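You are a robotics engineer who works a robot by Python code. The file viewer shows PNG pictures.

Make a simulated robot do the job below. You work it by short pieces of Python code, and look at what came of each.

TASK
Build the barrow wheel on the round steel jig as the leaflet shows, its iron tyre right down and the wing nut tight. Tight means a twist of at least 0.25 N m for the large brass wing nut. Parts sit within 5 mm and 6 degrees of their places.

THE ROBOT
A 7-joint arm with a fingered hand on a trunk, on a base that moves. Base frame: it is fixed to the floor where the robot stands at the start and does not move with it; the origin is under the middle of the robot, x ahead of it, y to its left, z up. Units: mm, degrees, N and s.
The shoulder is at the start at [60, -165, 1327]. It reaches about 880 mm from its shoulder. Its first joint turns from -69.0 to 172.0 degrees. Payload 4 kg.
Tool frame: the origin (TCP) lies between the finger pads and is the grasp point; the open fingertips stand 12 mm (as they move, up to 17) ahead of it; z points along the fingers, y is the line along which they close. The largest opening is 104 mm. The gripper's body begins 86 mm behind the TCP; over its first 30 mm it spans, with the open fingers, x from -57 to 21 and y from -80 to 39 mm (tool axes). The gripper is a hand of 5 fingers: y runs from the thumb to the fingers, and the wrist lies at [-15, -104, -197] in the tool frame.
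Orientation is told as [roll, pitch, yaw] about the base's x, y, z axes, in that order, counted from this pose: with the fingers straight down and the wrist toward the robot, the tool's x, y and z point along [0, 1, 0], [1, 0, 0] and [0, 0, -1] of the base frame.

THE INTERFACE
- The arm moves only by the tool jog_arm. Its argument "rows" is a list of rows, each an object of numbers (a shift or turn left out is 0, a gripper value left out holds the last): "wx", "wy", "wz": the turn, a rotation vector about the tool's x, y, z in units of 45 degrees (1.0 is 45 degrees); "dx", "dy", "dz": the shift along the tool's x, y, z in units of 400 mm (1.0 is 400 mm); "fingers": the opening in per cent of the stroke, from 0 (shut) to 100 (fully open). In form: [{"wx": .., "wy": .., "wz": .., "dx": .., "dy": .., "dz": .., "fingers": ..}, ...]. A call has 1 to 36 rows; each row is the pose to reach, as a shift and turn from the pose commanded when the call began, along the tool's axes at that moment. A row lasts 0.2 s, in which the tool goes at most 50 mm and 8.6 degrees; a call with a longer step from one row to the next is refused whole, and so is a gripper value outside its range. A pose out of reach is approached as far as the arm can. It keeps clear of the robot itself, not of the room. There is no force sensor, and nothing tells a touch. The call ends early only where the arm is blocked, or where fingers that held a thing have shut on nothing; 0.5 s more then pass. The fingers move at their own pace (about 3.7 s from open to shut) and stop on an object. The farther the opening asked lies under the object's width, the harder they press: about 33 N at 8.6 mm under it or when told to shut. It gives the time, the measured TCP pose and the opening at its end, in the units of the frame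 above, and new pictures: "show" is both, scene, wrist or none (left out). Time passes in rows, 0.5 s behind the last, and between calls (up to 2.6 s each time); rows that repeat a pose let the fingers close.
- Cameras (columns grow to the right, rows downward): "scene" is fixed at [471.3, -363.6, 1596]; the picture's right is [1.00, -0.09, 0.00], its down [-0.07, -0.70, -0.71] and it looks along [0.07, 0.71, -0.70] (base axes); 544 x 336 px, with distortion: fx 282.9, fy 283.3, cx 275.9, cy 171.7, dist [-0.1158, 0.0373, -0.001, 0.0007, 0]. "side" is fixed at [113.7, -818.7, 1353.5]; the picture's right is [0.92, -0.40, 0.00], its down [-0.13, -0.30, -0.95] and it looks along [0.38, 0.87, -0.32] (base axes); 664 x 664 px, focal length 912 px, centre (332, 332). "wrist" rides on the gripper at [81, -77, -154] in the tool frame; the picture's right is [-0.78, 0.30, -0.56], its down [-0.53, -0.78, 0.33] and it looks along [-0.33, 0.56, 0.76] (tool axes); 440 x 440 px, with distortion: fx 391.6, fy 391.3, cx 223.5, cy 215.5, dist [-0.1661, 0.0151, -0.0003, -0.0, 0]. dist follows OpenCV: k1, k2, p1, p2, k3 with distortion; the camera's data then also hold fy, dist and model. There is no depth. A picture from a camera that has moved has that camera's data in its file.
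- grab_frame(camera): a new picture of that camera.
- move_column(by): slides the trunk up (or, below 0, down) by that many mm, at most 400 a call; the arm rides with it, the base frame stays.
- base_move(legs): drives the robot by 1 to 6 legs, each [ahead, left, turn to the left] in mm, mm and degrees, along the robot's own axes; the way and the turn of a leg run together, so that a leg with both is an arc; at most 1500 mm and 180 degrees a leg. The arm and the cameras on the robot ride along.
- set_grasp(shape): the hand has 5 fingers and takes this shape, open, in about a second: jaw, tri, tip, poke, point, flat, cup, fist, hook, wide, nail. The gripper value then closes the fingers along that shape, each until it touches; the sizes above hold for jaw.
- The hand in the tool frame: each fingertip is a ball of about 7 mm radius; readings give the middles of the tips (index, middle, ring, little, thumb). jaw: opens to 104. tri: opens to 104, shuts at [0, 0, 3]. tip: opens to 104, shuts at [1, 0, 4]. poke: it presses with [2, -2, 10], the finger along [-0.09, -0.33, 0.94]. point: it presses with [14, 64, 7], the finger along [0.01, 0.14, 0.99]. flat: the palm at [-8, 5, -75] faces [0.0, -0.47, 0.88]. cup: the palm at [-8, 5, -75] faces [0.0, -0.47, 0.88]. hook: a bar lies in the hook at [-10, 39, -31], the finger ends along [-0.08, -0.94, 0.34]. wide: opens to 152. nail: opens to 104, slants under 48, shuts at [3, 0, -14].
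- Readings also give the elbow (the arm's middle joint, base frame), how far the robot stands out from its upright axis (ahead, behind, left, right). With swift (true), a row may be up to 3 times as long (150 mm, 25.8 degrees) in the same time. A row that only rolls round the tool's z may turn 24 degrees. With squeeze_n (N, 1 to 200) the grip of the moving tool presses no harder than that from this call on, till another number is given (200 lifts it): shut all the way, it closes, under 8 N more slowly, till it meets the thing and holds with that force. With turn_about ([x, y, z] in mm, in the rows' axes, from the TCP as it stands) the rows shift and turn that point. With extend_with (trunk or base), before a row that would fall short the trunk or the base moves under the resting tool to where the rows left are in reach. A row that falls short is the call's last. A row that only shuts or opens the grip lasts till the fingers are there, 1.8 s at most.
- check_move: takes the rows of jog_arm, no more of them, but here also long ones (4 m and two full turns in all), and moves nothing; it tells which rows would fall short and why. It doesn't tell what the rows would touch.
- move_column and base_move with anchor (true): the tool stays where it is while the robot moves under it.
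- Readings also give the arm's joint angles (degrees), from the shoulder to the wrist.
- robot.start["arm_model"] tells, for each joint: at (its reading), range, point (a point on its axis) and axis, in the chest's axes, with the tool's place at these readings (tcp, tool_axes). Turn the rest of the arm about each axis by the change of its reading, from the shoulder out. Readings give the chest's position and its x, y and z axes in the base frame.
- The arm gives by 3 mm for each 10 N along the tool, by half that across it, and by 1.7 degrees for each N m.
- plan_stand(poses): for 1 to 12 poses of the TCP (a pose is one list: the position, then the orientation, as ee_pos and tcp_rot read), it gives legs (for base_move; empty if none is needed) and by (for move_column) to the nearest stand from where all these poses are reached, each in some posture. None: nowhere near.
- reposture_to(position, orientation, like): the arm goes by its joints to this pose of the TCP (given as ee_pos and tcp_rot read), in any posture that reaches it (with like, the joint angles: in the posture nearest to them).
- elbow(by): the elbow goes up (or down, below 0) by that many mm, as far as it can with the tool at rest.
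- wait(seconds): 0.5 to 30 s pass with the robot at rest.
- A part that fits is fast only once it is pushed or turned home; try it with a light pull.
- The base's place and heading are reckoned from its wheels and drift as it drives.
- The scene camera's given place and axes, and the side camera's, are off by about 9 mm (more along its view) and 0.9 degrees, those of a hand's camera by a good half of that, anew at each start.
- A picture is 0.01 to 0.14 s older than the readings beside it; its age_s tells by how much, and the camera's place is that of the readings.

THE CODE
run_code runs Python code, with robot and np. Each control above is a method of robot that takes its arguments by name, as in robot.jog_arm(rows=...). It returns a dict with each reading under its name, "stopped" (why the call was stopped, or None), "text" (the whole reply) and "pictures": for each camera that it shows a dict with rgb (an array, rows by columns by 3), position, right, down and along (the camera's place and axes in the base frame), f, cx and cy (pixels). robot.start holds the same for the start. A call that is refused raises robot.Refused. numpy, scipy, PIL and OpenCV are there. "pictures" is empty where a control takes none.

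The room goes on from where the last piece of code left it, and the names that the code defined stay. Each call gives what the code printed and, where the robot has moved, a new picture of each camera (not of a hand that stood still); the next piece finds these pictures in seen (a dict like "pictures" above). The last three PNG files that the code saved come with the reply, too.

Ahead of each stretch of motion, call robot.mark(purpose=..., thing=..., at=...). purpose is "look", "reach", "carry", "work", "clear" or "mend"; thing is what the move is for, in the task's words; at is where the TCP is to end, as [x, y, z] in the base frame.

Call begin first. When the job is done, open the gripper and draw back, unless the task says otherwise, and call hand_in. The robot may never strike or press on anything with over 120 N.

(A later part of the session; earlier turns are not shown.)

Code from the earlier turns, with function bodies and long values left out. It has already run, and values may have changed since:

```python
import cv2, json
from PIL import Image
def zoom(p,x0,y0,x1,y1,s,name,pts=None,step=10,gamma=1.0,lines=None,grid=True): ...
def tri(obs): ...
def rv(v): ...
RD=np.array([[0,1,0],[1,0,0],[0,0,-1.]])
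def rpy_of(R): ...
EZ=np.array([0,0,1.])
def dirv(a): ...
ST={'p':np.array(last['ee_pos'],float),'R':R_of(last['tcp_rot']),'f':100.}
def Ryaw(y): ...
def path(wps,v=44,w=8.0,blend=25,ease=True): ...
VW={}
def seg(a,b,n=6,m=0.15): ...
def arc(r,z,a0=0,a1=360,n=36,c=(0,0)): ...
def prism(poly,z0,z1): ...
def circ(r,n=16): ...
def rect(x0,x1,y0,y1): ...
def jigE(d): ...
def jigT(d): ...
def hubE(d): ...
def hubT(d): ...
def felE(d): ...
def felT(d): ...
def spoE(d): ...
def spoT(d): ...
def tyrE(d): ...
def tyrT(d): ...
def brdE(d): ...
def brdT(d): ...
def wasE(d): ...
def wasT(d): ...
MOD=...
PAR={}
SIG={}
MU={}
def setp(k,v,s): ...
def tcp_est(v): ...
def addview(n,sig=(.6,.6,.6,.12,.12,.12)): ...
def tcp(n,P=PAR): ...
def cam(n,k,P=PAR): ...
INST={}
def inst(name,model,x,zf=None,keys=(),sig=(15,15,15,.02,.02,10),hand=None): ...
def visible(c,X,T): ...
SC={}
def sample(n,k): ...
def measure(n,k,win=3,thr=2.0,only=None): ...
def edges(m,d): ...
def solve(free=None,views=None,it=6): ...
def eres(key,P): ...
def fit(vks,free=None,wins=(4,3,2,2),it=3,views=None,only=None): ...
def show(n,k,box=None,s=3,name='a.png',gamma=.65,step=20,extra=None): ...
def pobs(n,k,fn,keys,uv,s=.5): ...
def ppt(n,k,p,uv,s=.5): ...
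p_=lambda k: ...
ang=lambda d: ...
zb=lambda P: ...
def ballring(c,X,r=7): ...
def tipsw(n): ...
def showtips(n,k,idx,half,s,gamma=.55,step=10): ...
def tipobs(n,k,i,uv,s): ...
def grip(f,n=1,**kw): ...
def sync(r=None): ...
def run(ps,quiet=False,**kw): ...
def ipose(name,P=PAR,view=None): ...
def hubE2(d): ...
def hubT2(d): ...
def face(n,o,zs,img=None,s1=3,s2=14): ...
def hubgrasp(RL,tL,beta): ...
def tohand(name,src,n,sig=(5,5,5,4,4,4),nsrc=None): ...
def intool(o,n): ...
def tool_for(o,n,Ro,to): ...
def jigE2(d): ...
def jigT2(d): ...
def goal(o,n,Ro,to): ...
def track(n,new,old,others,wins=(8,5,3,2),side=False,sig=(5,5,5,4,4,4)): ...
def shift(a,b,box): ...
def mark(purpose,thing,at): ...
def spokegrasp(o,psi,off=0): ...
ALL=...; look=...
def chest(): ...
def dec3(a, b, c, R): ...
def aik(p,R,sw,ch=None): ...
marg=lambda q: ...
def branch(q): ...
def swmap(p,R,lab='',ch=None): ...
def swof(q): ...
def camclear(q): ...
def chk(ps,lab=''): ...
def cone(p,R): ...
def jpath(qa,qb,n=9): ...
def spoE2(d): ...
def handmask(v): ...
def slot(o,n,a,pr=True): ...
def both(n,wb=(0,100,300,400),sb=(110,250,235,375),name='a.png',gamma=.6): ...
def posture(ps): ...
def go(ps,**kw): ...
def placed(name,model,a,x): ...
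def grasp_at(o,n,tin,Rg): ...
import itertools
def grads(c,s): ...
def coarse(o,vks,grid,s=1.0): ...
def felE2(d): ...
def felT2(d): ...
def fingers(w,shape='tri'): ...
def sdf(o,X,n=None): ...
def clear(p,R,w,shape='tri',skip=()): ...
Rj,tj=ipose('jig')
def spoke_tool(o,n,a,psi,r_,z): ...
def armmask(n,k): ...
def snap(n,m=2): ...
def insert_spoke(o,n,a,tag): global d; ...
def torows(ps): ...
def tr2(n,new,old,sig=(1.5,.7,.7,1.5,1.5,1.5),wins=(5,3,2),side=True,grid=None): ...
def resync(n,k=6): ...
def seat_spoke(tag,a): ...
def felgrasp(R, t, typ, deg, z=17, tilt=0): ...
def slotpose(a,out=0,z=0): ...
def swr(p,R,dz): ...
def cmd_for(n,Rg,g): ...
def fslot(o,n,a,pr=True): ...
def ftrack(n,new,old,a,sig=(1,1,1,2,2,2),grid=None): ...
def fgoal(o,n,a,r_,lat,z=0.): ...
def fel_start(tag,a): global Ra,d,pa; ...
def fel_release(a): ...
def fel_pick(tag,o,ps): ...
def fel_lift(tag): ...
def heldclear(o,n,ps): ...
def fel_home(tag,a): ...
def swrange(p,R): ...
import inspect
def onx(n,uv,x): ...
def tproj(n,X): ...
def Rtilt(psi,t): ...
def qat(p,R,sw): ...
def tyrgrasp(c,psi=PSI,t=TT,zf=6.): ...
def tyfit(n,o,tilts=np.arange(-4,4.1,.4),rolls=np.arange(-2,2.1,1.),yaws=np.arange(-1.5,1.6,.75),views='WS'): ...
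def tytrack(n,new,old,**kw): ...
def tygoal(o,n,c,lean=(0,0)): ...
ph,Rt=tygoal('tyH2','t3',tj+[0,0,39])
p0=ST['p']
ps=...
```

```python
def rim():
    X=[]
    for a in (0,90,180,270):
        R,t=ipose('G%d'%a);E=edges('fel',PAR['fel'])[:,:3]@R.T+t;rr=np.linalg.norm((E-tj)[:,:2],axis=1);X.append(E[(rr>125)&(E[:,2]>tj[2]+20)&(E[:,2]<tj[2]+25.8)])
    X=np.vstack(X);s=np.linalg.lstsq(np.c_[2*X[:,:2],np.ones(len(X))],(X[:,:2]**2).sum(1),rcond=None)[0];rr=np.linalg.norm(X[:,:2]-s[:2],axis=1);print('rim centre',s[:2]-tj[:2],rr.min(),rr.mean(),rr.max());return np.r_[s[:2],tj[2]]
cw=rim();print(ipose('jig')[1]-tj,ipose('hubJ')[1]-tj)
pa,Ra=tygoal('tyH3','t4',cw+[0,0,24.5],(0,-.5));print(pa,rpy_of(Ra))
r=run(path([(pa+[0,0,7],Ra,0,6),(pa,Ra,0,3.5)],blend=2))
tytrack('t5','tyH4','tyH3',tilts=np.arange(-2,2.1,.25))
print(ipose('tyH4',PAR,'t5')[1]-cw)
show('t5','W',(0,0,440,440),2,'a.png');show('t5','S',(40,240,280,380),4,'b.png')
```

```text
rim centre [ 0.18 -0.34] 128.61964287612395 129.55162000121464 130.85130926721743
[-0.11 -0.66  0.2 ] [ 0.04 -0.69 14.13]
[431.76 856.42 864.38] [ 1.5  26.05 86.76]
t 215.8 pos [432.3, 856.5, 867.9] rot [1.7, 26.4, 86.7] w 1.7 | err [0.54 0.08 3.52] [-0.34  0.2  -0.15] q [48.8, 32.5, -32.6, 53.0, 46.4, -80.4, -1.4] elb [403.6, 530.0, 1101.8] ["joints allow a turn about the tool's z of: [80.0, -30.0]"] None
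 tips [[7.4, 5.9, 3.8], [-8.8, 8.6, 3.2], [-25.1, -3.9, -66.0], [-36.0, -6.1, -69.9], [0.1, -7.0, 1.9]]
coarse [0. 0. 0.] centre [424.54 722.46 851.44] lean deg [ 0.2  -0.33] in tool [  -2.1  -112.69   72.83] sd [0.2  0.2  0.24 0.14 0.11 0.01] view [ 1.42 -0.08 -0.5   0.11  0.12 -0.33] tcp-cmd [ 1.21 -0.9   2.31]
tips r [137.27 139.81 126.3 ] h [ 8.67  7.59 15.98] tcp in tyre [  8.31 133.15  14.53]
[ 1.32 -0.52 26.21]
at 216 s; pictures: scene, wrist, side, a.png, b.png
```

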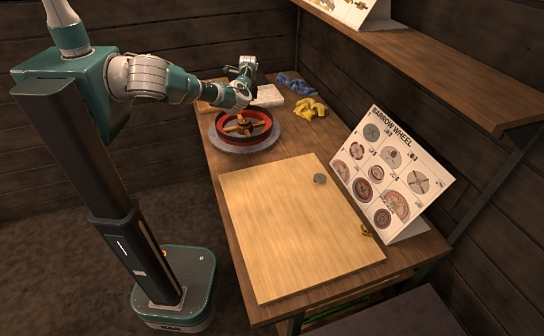

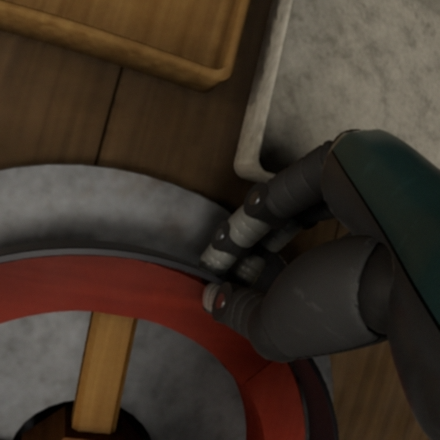

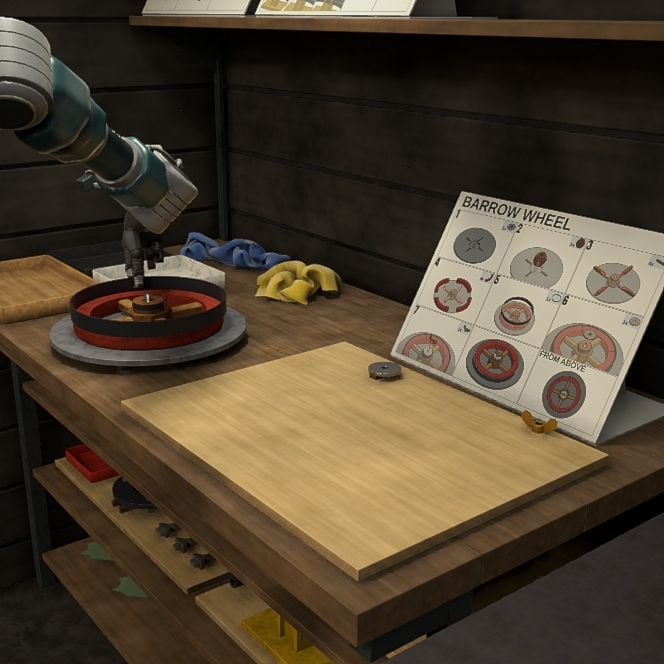

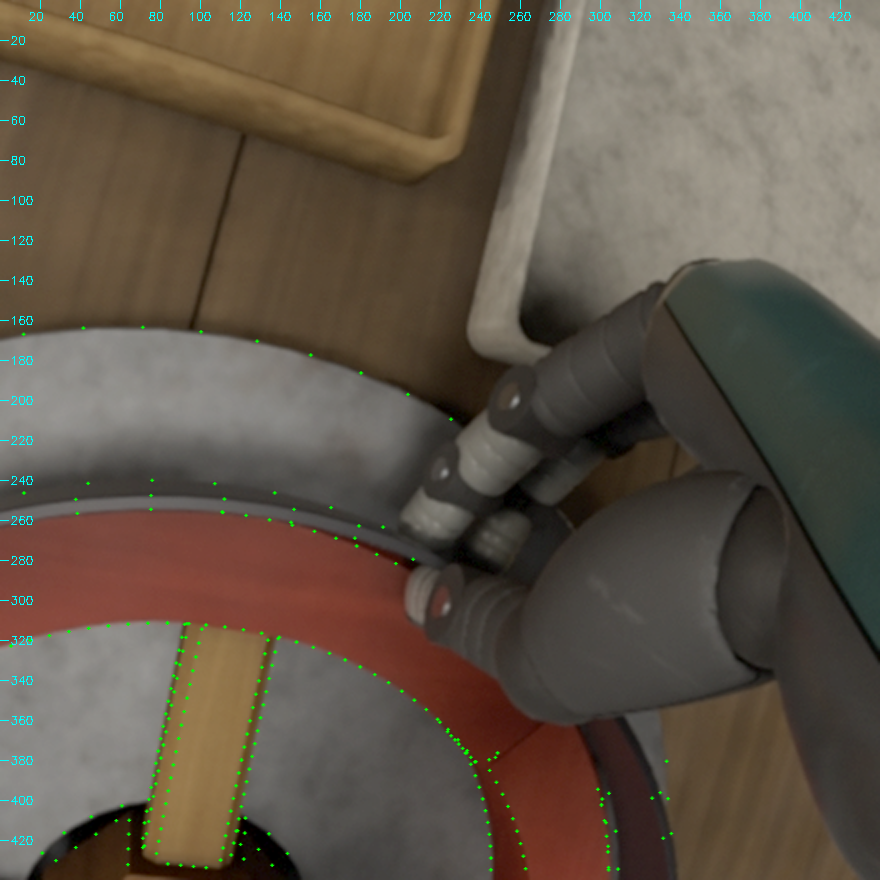

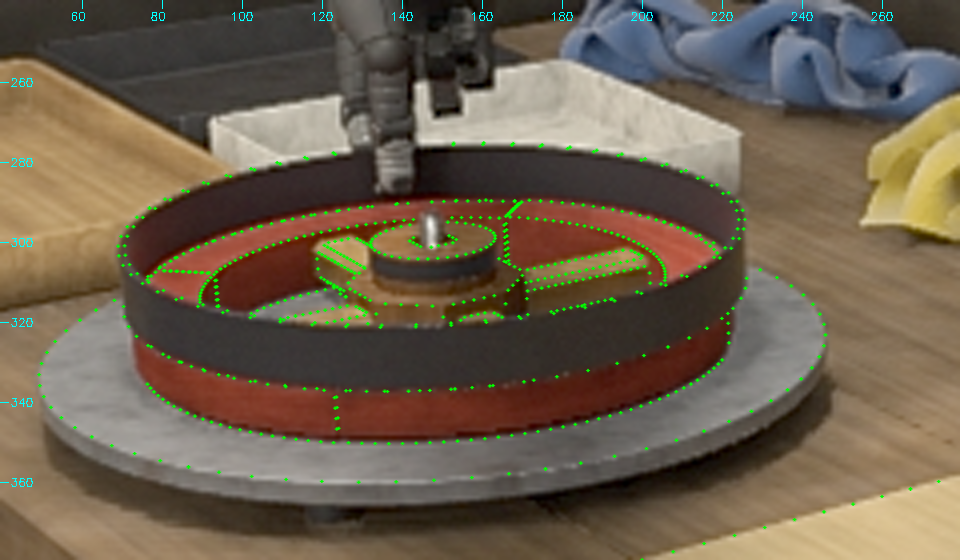

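```python
pa,Ra=tygoal('tyH4','t5',cw+[0,0,21.],(0,-.5));pb,Rb=tygoal('tyH4','t5',cw+[0,.4,15.],(-.1,-2.4))
mark('work','iron tyre',pb)
r=run(path([(pa,Ra,0,3),(pb,Rb,0,5)],blend=1))
tytrack('t6','tyH5','tyH4',tilts=np.arange(-3,3.1,.25))
print(ipose('tyH5',PAR,'t6')[1]-cw)
show('t6','W',(0,0,440,440),2,'a.png');show('t6','S',(40,240,280,380),4,'b.png')
```

```text
t 217.3 pos [428.9, 855.7, 860.4] rot [1.7, 24.2, 86.8] w 1.8 | err [-1.46 -0.99  2.38] [-0.21  0.38 -0.03] q [46.7, 33.2, -32.0, 55.5, 46.2, -78.1, -0.8] elb [405.9, 518.6, 1093.1] ["joints allow a turn about the tool's z of: [80.0, -40.0]"] None
 tips [[7.4, 5.9, 3.8], [-8.8, 8.6, 3.2], [-25.1, -3.9, -66.0], [-36.0, -6.1, -69.9], [0.1, -7.0, 1.9]]
coarse [ 0.25  1.   -0.75] centre [422.94 722.92 840.02] lean deg [-0.45 -2.41] in tool [  -0.87 -113.12   72.64] sd [0.22 0.23 0.29 0.15 0.12 0.01] view [ 2.16 -0.3  -0.48  0.13  0.13 -0.11] tcp-cmd [ 1.44 -1.16  2.22]
tips r [137.46 140.15 126.54] h [ 8.77  7.57 15.98] tcp in tyre [  7.39 133.44  14.56]
[-0.27 -0.06 14.8 ]
at 217 s; pictures: scene, wrist, side, a.png, b.png
```

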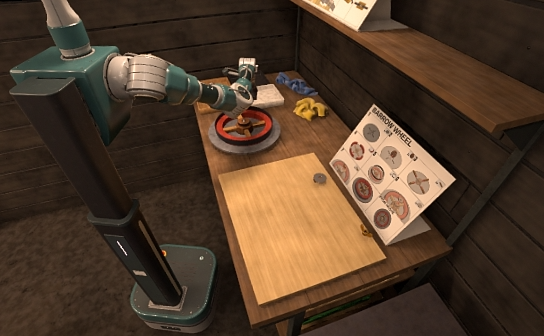

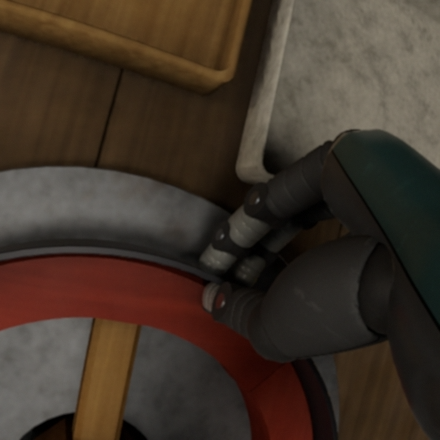

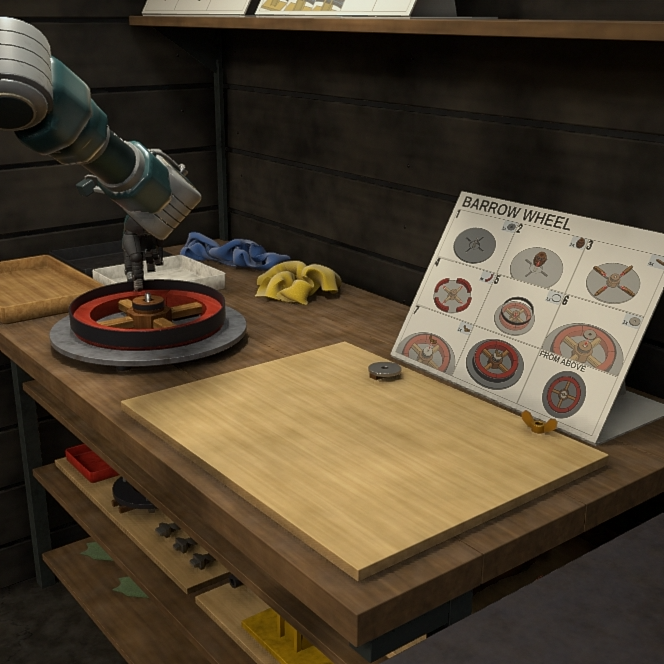

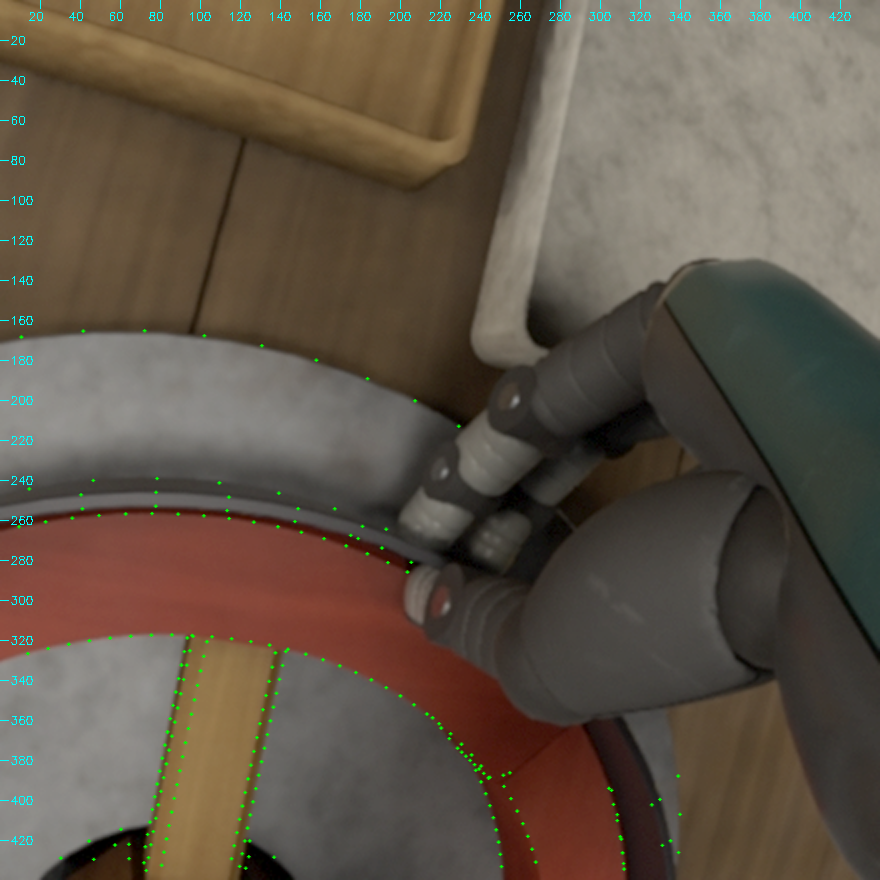

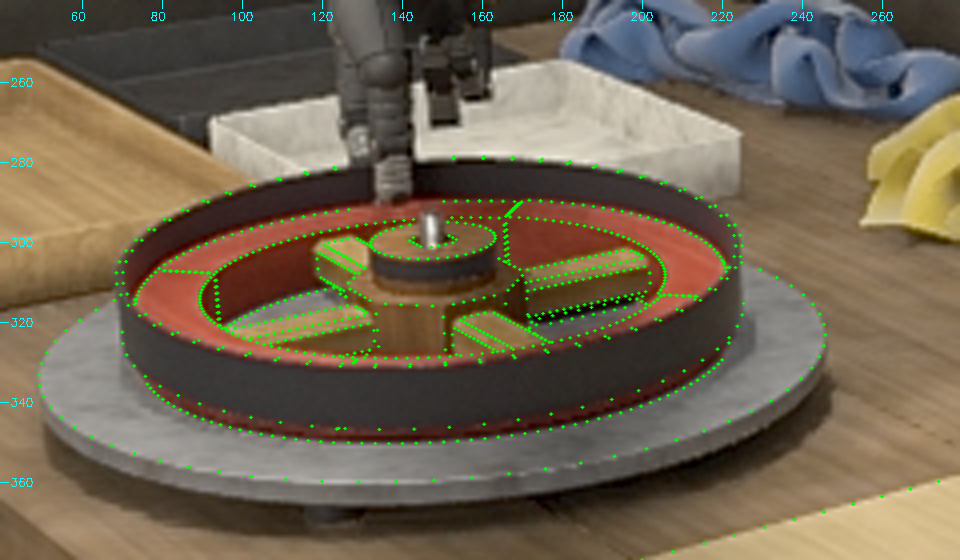

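```python
r=grip(16)
snap('t7')
inst('tyJ','tyr',[*(cw+[0,0,1]),0,0,0],sig=(1.5,1.5,8,3,3,.01));ALL.append('tyJ')
for k in 'SCW': SC['t7',k]=list(ALL)
show('t7','W',(0,0,440,440),2,'a.png');zoom(VW['t7']['S'],40,240,280,380,4,'b.png',gamma=.7)
```

```text
t 218.9 pos [430.1, 856.9, 862.1] rot [1.6, 24.2, 86.9] w 17.6 | err [-0.26  0.21  4.08] [-0.22  0.28  0.11] q [46.7, 33.2, -32.0, 55.5, 46.3, -78.2, -0.8] elb [407.9, 518.6, 1094.1] ["joints allow a turn about the tool's z of: [80.0, -40.0]"] None
 tips [[9.0, 14.4, 4.0], [-8.7, 15.1, 4.4], [-24.5, -7.7, -56.9], [-36.1, -8.2, -62.3], [-0.2, -15.4, 2.2]]
at 219 s; pictures: scene, wrist, side, a.png, b.png
```

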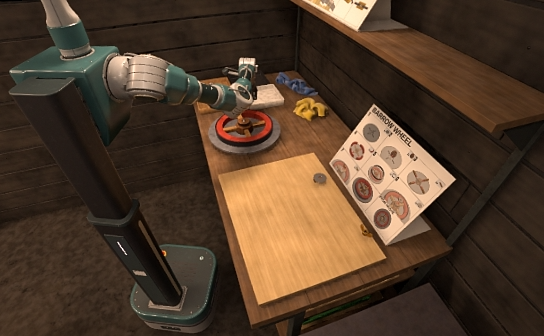

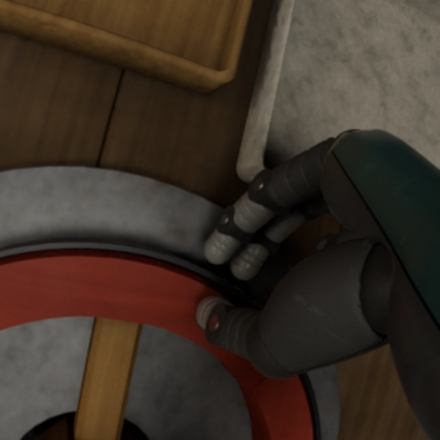

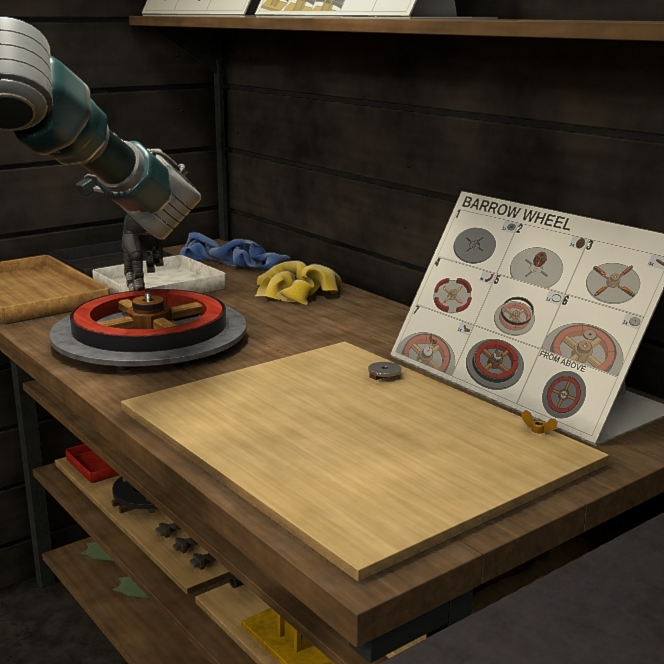

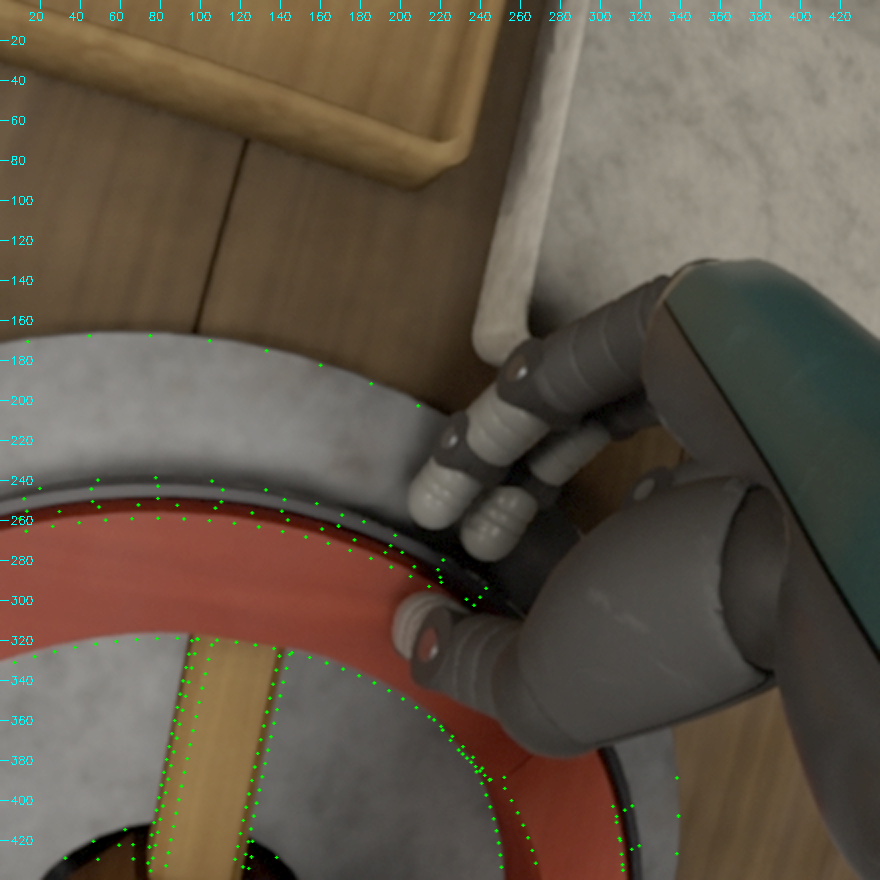

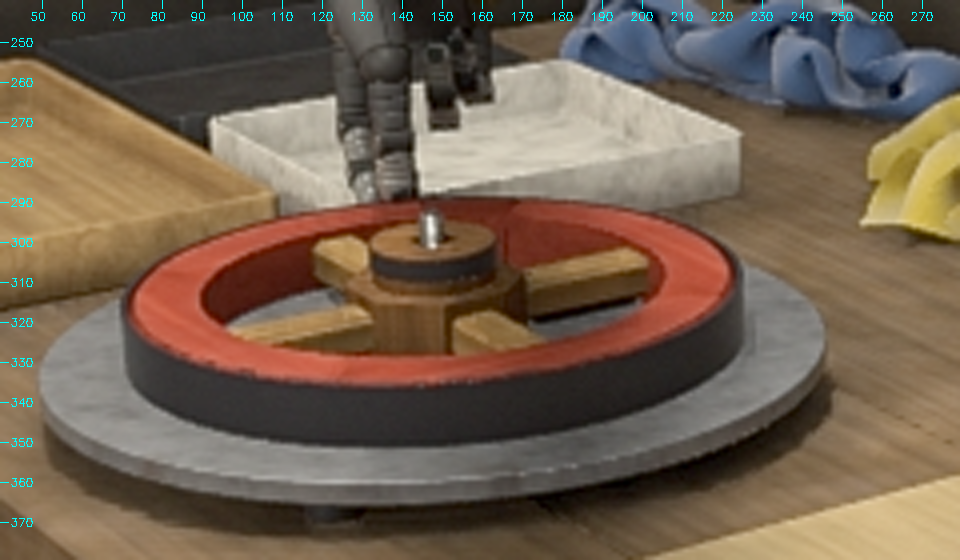

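```python
fit([('t7','W')],free=['v_t7'],wins=(5,3,2),only=[o for o in ALL if o!='tyJ'])
sd=fit([('t7','W'),('t7','S')],free=['o_tyJ'],wins=(2.5,1.5),only=['tyJ']);print(PAR['o_tyJ'][:3]-cw,PAR['o_tyJ'][3:],sd)
nut0=np.array([826,121,826.]);w0=ipose('was')[1]
for nm,X in (('nut',nut0),('was',w0)):
    L=[]
    for n in VW:
        try:
            c=cam(n,'W');cc=(X-c.t)@c.R;uv=c.proj(X)
            if cc[2]>50 and np.hypot(*cc[:2])<cc[2]*.9 and -10<uv[0]<450 and -10<uv[1]<450: L.append((n,int(cc[2]),uv.round().tolist()))
        except Exception as e: pass
    print(nm,L)
zoom(VW['t7']['S'],510,400,570,445,14,'a.png',gamma=.8)
zoom(VW['t7']['S'],355,350,415,395,14,'b.png',gamma=.8)
```

```text
[-0.09 -0.84  1.24] [ 0.03 -0.04 -0.  ] {'o_tyJ': array([0.17, 0.11, 0.14, 0.07, 0.09, 0.01])}
nut [('start', 642, [306.0, 28.0]), ('s0', 641, [305.0, 28.0]), ('s3a', 183, [25.0, 170.0]), ('s3b', 155, [34.0, 132.0]), ('f4a', 329, [368.0, 266.0]), ('f4b', 301, [409.0, 256.0])]
was [('hub0', 247, [201.0, 446.0]), ('hub1', 211, [234.0, 449.0]), ('hub4', 224, [38.0, 401.0]), ('hub5', 193, [100.0, 427.0]), ('hub6', 194, [102.0, 432.0]), ('hub7', 211, [102.0, 411.0]), ('s1a', 318, [418.0, 341.0]), ('s1b', 302, [441.0, 339.0]), ('f4a', 176, [-2.0, 205.0]), ('f4b', 147, [11.0, 174.0])]
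at 219 s; pictures: a.png, b.png
```

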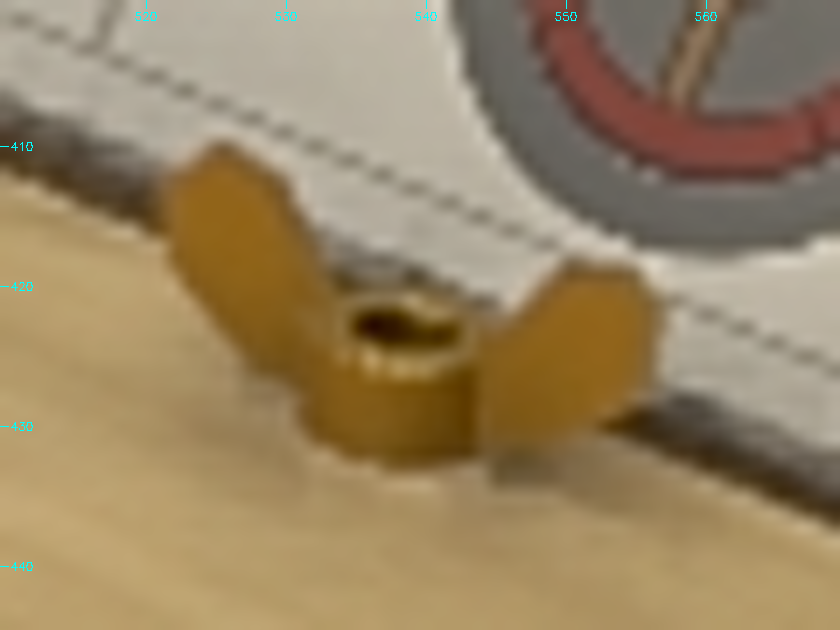

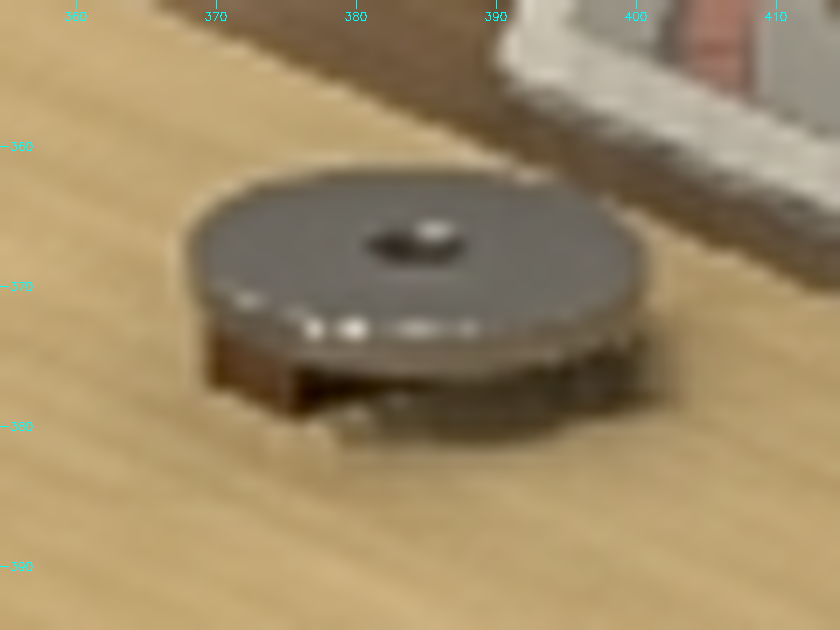

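```python
print(PAR['was'],INST['was'],SIG['was'],SIG['o_was'])
print(PAR['hub'],PAR['o_hubJ'],INST['hubJ'])
zoom(VW['s3a']['W'],0,110,110,240,7,'a.png',gamma=.7)
zoom(VW['s3b']['W'],0,70,130,200,7,'b.png',gamma=.7)
uv=cam('hub8','W').proj(tj+[0,0,55]);print(uv);x,y=uv.astype(int)
zoom(VW['hub8']['W'],max(x-50,0),y-50,x+50,y+50,8,'c.png',gamma=.7)
```

```text
[25.89  5.38] {'m': 'was', 'zf': None, 'keys': ['o_was', 'was'], 'hand': None} [2. 2.] [15.   15.   15.    0.02  0.02  0.01]
[33.8  26.75 15.93 35.97 13.91  8.57  8.24  6.22] [ 0.14 -0.06 13.94  0.03 -0.19  0.03] {'m': 'hub', 'zf': None, 'keys': ['o_hubJ', 'hub', 'o_jig'], 'hand': None, 'par': 'jig'}
[273.92  66.24]
at 219 s; pictures: a.png, b.png, c.png
```

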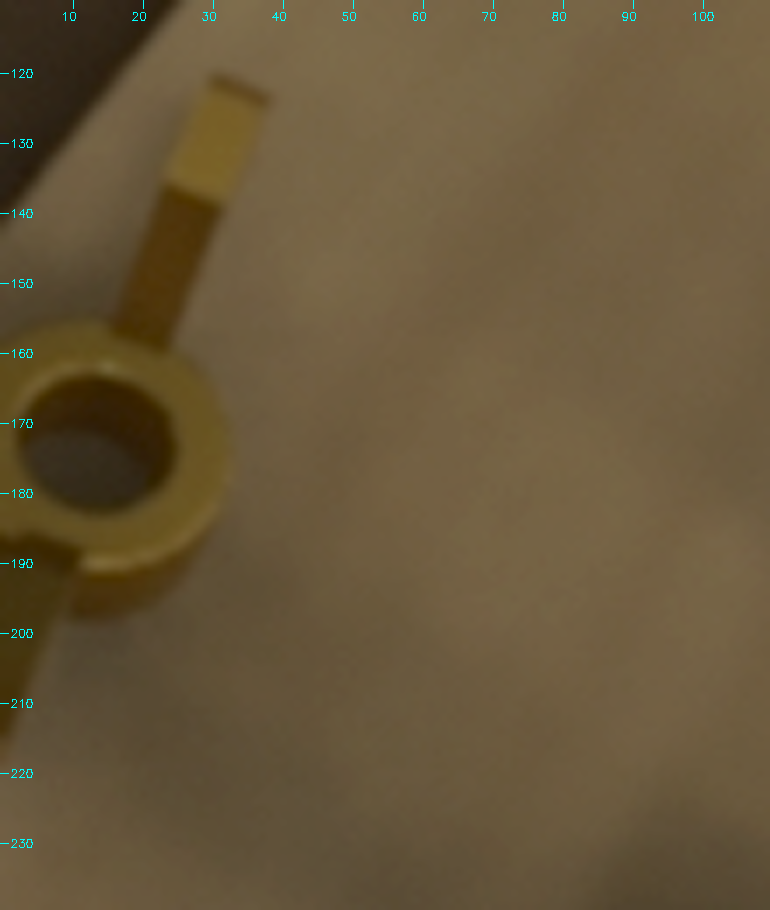

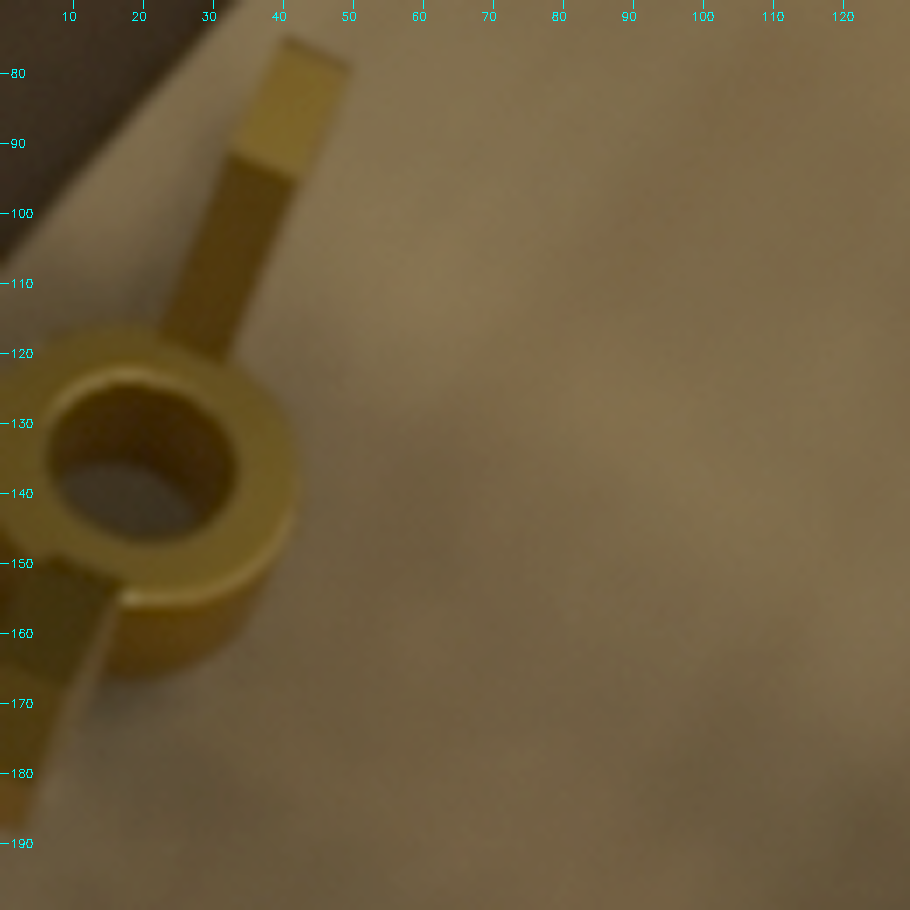

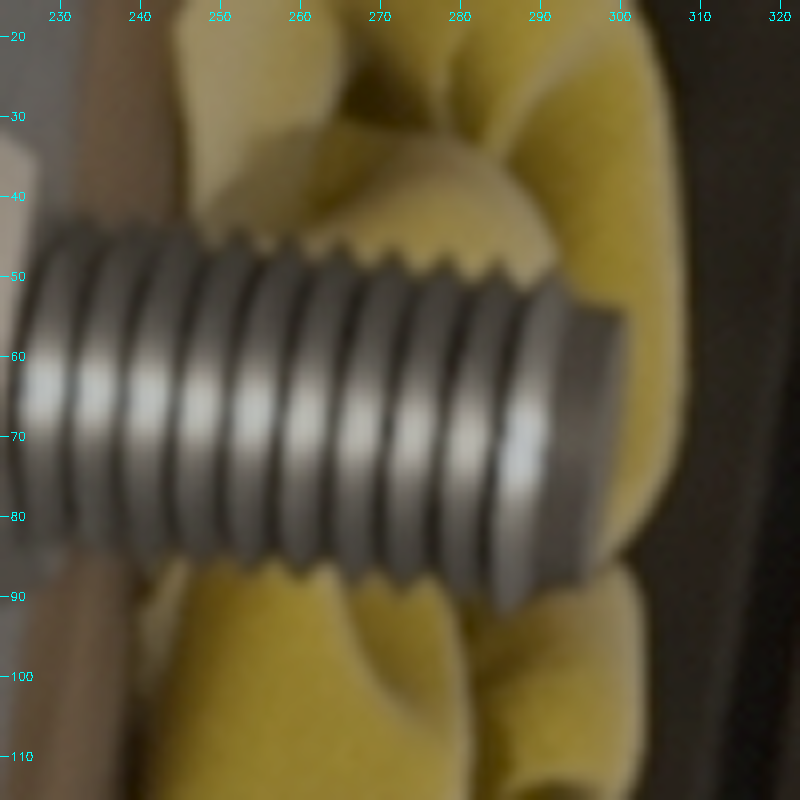

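```python
def stuE(d): return np.vstack([arc(d[0],0,n=16)])
def stuT(d): return prism(circ(d[0]),-14,0)
MOD['stu']=(stuE,stuT);setp('stu',[4.1],[.3])
inst('stud','stu',[0,0,61,0,0,0],sig=(1,1,2,.01,.01,.01),keys=['o_jig']);INST['stud']['par']='jig'
def montage(views,X,extra,half=22,s=6,name='a.png',gamma=.6,cols=4):
    T=[]
    for n,k in views:
        c=cam(n,k);u=c.proj(X);x0,y0=int(u[0])-half,int(u[1])-half
        im=cv2.warpAffine(np.uint8(255*(np.clip(c.rgb,0,255)/255.)**gamma),np.array([[s,0,(-x0+.5)*s-.5],[0,s,(-y0+.5)*s-.5]]),(2*half*s,2*half*s),flags=cv2.INTER_CUBIC)
        for q in c.proj(np.array(extra)):
            Q=(q-[x0,y0]+.5)*s-.5;cv2.circle(im,tuple(int(a) for a in np.round(Q*16)),18,(0,255,0),-1,cv2.LINE_AA,4)
        cv2.putText(im,'%s %d,%d'%(n,x0,y0),(3,14),0,.45,(0,255,255));T.append(im)
    while len(T)%cols: T.append(T[0]*0)
    Image.fromarray(np.vstack([np.hstack(T[i:i+cols]) for i in range(0,len(T),cols)])).save(name)
X=ipose('stud')[1];vs=[]
for n in VW:
    try:
        c=cam(n,'W');cc=(X-c.t)@c.R;uv=c.proj(X)
        if 50<cc[2]<330 and np.hypot(*cc[:2])<cc[2]*.9 and 15<uv[0]<425 and 15<uv[1]<425 and not handmask(VW[n])[int(uv[1]),int(uv[0])]: vs.append(n)
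    except Exception as e: pass
print(vs)
sel=vs[::max(1,len(vs)//15)][:15]
montage([(n,'W') for n in sel]+[('t7','S')],X,np.vstack([edges('stu',PAR['stu'])[:,:3]+X,X]))
```

```text
['jig0', 'hub8', 'hub9', 'hub10', 'hub11', 'hub12', 's1e', 's1f', 's1g', 's1h', 's1i', 's1j', 's1k', 's2c', 's2d', 's2e', 's2f', 's2g', 'f2d', 'f2e', 'f2f', 'f2g', 'f3d', 'f3e', 'f3f', 'f3g', 'f3h', 'f3i', 'f3j', 'f3k', 'f4d', 'f4e', 'f4f', 'f4g']
at 219 s; pictures: a.png
```

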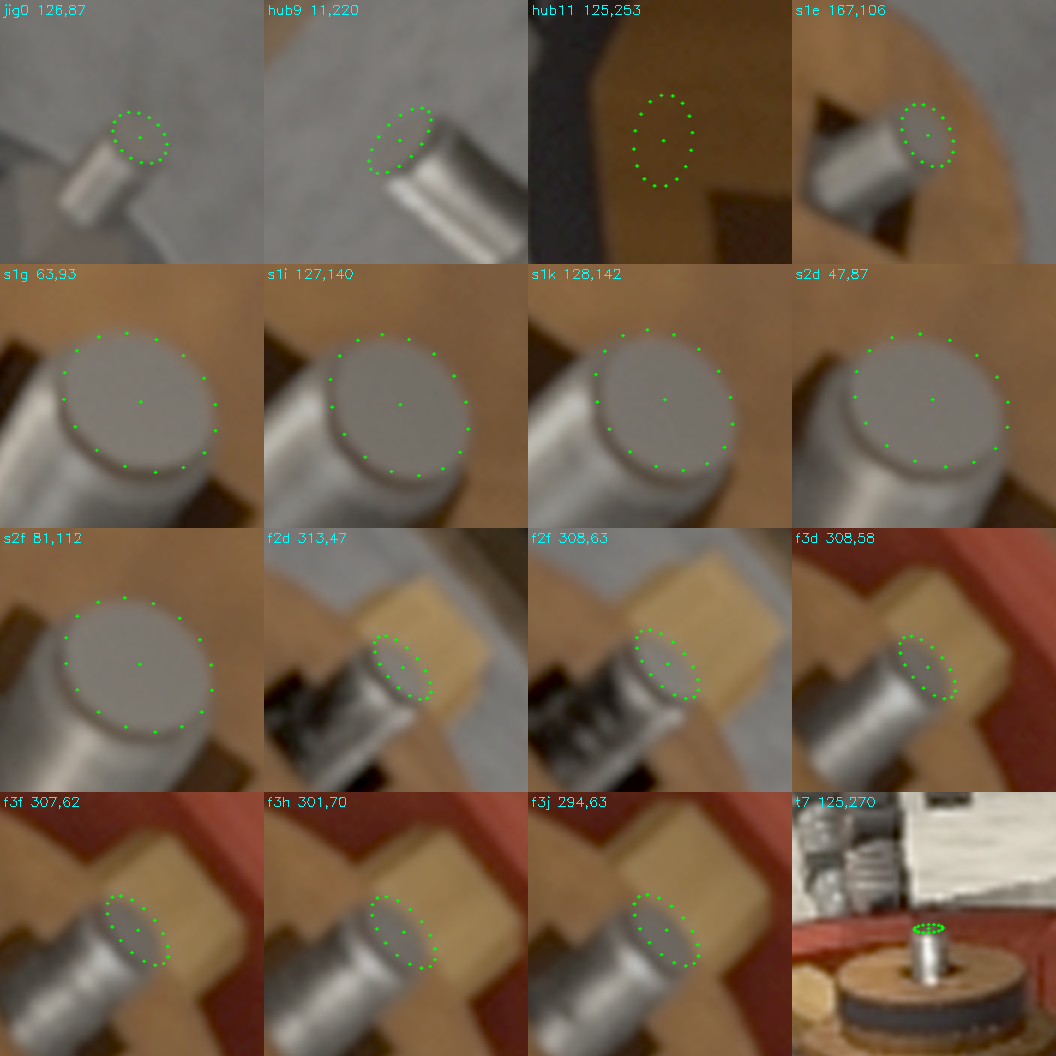

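```python
PAR['o_stud'][2]=MU['o_stud'][2]=60.7
cS=cam('t7','S');ca=cam('s3a','W');cb=cam('s3b','W')
o=tri([(ca,(13.5,173)),(cb,(19.7,135.6)),(cS,(538.7,422.8))]);print(o)
nb=np.array(o[0] if isinstance(o,tuple) else o)
for z in (836,840): print(z,[cb.onz(uv,z)-nb for uv in[(40,75),(50,79.5),(42,95.5),(32,91.5)]])
print('hole',[np.linalg.norm(cb.onz(uv,nb[2])-nb) for uv in[(33.5,136),(19,124),(21,147.3),(6,135)]],'boss',[np.linalg.norm(cb.onz(uv,nb[2])-nb) for uv in[(42.7,138),(18,116),(22,156)]],'foot',np.linalg.norm((cb.onz((20,166.7),815)-nb)[:2]))
wd=(cb.onz((45,77.2),839)-nb);aw=ang(wd);print(aw);d=dirv(aw);nrm=np.cross(EZ,d)
if nrm@(cS.t-nb)<0: nrm=-nrm
for uv in[(544,432.5),(551,431.5),(556,427),(557,421.5),(554.5,418.5),(550,418.3),(544,423.8),(528,425.5),(522,418),(521.3,413),(525,410),(529,412.5)]:
    r_=cS.ray(uv);X=cS.t+r_*((nb+1.7*nrm-cS.t)@nrm)/(r_@nrm);print(uv,round((X-nb)@d,1),round(X[2]-815,1))
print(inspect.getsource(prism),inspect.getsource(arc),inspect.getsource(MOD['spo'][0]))
```

```text
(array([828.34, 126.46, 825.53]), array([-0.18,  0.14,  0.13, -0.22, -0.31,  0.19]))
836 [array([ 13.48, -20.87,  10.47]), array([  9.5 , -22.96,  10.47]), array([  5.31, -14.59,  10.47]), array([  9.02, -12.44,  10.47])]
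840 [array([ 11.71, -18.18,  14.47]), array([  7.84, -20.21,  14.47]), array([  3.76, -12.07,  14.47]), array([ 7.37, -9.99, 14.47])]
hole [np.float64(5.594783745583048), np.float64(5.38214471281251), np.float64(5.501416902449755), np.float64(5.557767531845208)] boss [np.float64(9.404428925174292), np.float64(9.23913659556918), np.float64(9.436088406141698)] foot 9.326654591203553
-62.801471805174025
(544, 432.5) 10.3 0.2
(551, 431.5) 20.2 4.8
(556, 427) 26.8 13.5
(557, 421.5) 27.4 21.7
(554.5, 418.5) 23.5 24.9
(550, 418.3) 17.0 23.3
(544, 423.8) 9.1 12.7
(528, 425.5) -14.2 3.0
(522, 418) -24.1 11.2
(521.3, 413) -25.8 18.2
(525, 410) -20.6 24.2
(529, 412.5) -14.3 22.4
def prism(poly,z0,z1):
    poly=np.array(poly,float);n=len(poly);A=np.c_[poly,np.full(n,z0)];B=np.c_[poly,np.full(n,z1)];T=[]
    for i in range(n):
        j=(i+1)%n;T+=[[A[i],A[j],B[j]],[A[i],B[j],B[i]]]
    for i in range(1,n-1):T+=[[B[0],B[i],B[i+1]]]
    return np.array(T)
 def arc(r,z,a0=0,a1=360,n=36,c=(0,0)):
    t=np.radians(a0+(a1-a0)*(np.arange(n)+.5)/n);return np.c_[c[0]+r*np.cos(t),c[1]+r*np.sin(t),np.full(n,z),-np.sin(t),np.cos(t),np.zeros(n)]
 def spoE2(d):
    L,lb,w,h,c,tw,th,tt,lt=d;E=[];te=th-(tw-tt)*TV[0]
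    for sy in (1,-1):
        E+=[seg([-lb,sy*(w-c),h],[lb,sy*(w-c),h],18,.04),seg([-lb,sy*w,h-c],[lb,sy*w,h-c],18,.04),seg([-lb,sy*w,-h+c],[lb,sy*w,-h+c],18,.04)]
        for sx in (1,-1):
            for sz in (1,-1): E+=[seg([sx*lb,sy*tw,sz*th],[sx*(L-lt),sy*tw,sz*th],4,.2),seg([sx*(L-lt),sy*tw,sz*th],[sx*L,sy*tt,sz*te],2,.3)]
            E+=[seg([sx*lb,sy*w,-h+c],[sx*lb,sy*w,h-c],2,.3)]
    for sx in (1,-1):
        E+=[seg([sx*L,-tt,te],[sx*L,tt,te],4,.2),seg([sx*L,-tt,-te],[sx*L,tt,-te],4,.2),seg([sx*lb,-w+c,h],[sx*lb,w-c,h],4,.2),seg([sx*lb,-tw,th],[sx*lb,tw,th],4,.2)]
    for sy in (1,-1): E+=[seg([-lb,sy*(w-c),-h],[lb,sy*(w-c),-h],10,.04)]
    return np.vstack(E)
at 219 s; pictures: none, as the robot has not moved
```

```python
WP=np.array([(9,1),(17.3,4),(25.4,12.3),(26.6,20),(22,24.5),(15.6,22.8),(9,12.5)])
def nutE(d):
    rb,hb,rh,th=d[:4];W=np.vstack([WP[0],d[4:].reshape(-1,2)]);E=[arc(rb,hb,20,160,8),arc(rb,hb,200,340,8),arc(rh,hb,n=14),arc(rb,0,20,160,7),arc(rb,0,200,340,7)]
    for sx in (1,-1):
        for sy in (1,-1):
            for a,b,n in zip(W[:-1],W[1:],(2,4,3,2,3,4)): E.append(seg([sx*a[0],sy*th,a[1]],[sx*b[0],sy*th,b[1]],n,.25))
        for a in W[3:6]: E.append(seg([sx*a[0],-th,a[1]],[sx*a[0],th,a[1]],2,.35))
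    return np.vstack(E)
def nutT(d):
    rb,hb,rh,th=d[:4];W=np.vstack([WP[0],d[4:].reshape(-1,2)]);T=[prism(circ(rb),0,hb)]
    for sx in (1,-1):
        for s in (1,-1): T.append(prism(W*[sx,1],-s*th,s*th)[:,:,[0,2,1]])
    return np.vstack(T)
MOD['nut']=(nutE,nutT);setp('nut',[9.4,10.5,5.5,2.15,*WP[1:].ravel()],[.5,1,.5,.3]+[1.]*12)
inst('nut0','nut',[nb[0],nb[1],815,0,0,-64],sig=(3,3,.3,.02,.02,5))
for n,k in [('s3a','W'),('s3b','W'),('t7','S')]: SC[n,k]=SC[n,k]+['nut0']
sd=fit([('s3a','W'),('s3b','W'),('t7','S')],free=['o_nut0','nut'],only=['nut0'],wins=(4,3,2));print(PAR['o_nut0'],PAR['nut']);ALL+=['nut0','stud']
show('s3b','W',(0,70,130,200),5,'b.png');show('t7','S',(510,400,570,445),12,'c.png')
Rw=Ryaw(75);gw=ipose('was')[1]+[0,0,-2.2]-Rw@[0,0,3.6];print(gw)
ps=path([(ST['p']+[10,-10,50],ST['R'],62,30),(gw+[0,0,75],Rw,62),(gw+[0,0,20],Rw,62,20)],blend=[22,35])
mark('reach','washer',gw);r=go(ps);look('w1');print(ipose('was')[1],PAR['was']);show('w1','W',(100,150,340,420),4,'a.png')
```

```text
[828.51 126.29 814.9    0.    -0.   -62.56] [ 9.44 10.15  5.4   2.14 17.18  4.18 25.83 12.   26.43 19.29 21.99 24.13 14.79 21.94  9.37 12.3 ]
[720.42 384.39 828.51]
sw now 48 ['-30:120', '-30:120', '-15:120', '0:115', '10:100', '25:95', '40:90', '55:90', '60:95'] 60:100
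 18 every row is in reach
t 223.7 pos [721.4, 385.4, 850.3] rot [0.3, 0.0, 75.2] w 62.3 | err [0.98 1.01 1.79] [0.08 0.29 0.2 ] q [-39.1, 41.2, 58.9, 72.7, 83.6, -62.6, -55.7] elb [414.2, 148.1, 1082.7] ["joints allow a turn about the tool's z of: [230.0, -70.0]"] None
 tips [[8.2, 38.8, 4.3], [-9.4, 38.8, 4.5], [-24.7, -7.1, -55.9], [-36.1, -8.2, -62.3], [-0.1, -40.0, 2.8]]
view [-0.18 -0.32  0.17  0.02  0.03 -0.  ] tcp-cmd [0.23 0.06 2.2 ] M [-3.12  1.48  4.27 -0.59  0.45 -0.02]
[720.38 384.48 827.14] [25.9  5.4]
at 224 s; pictures: scene, wrist, side, b.png, c.png, a.png
```

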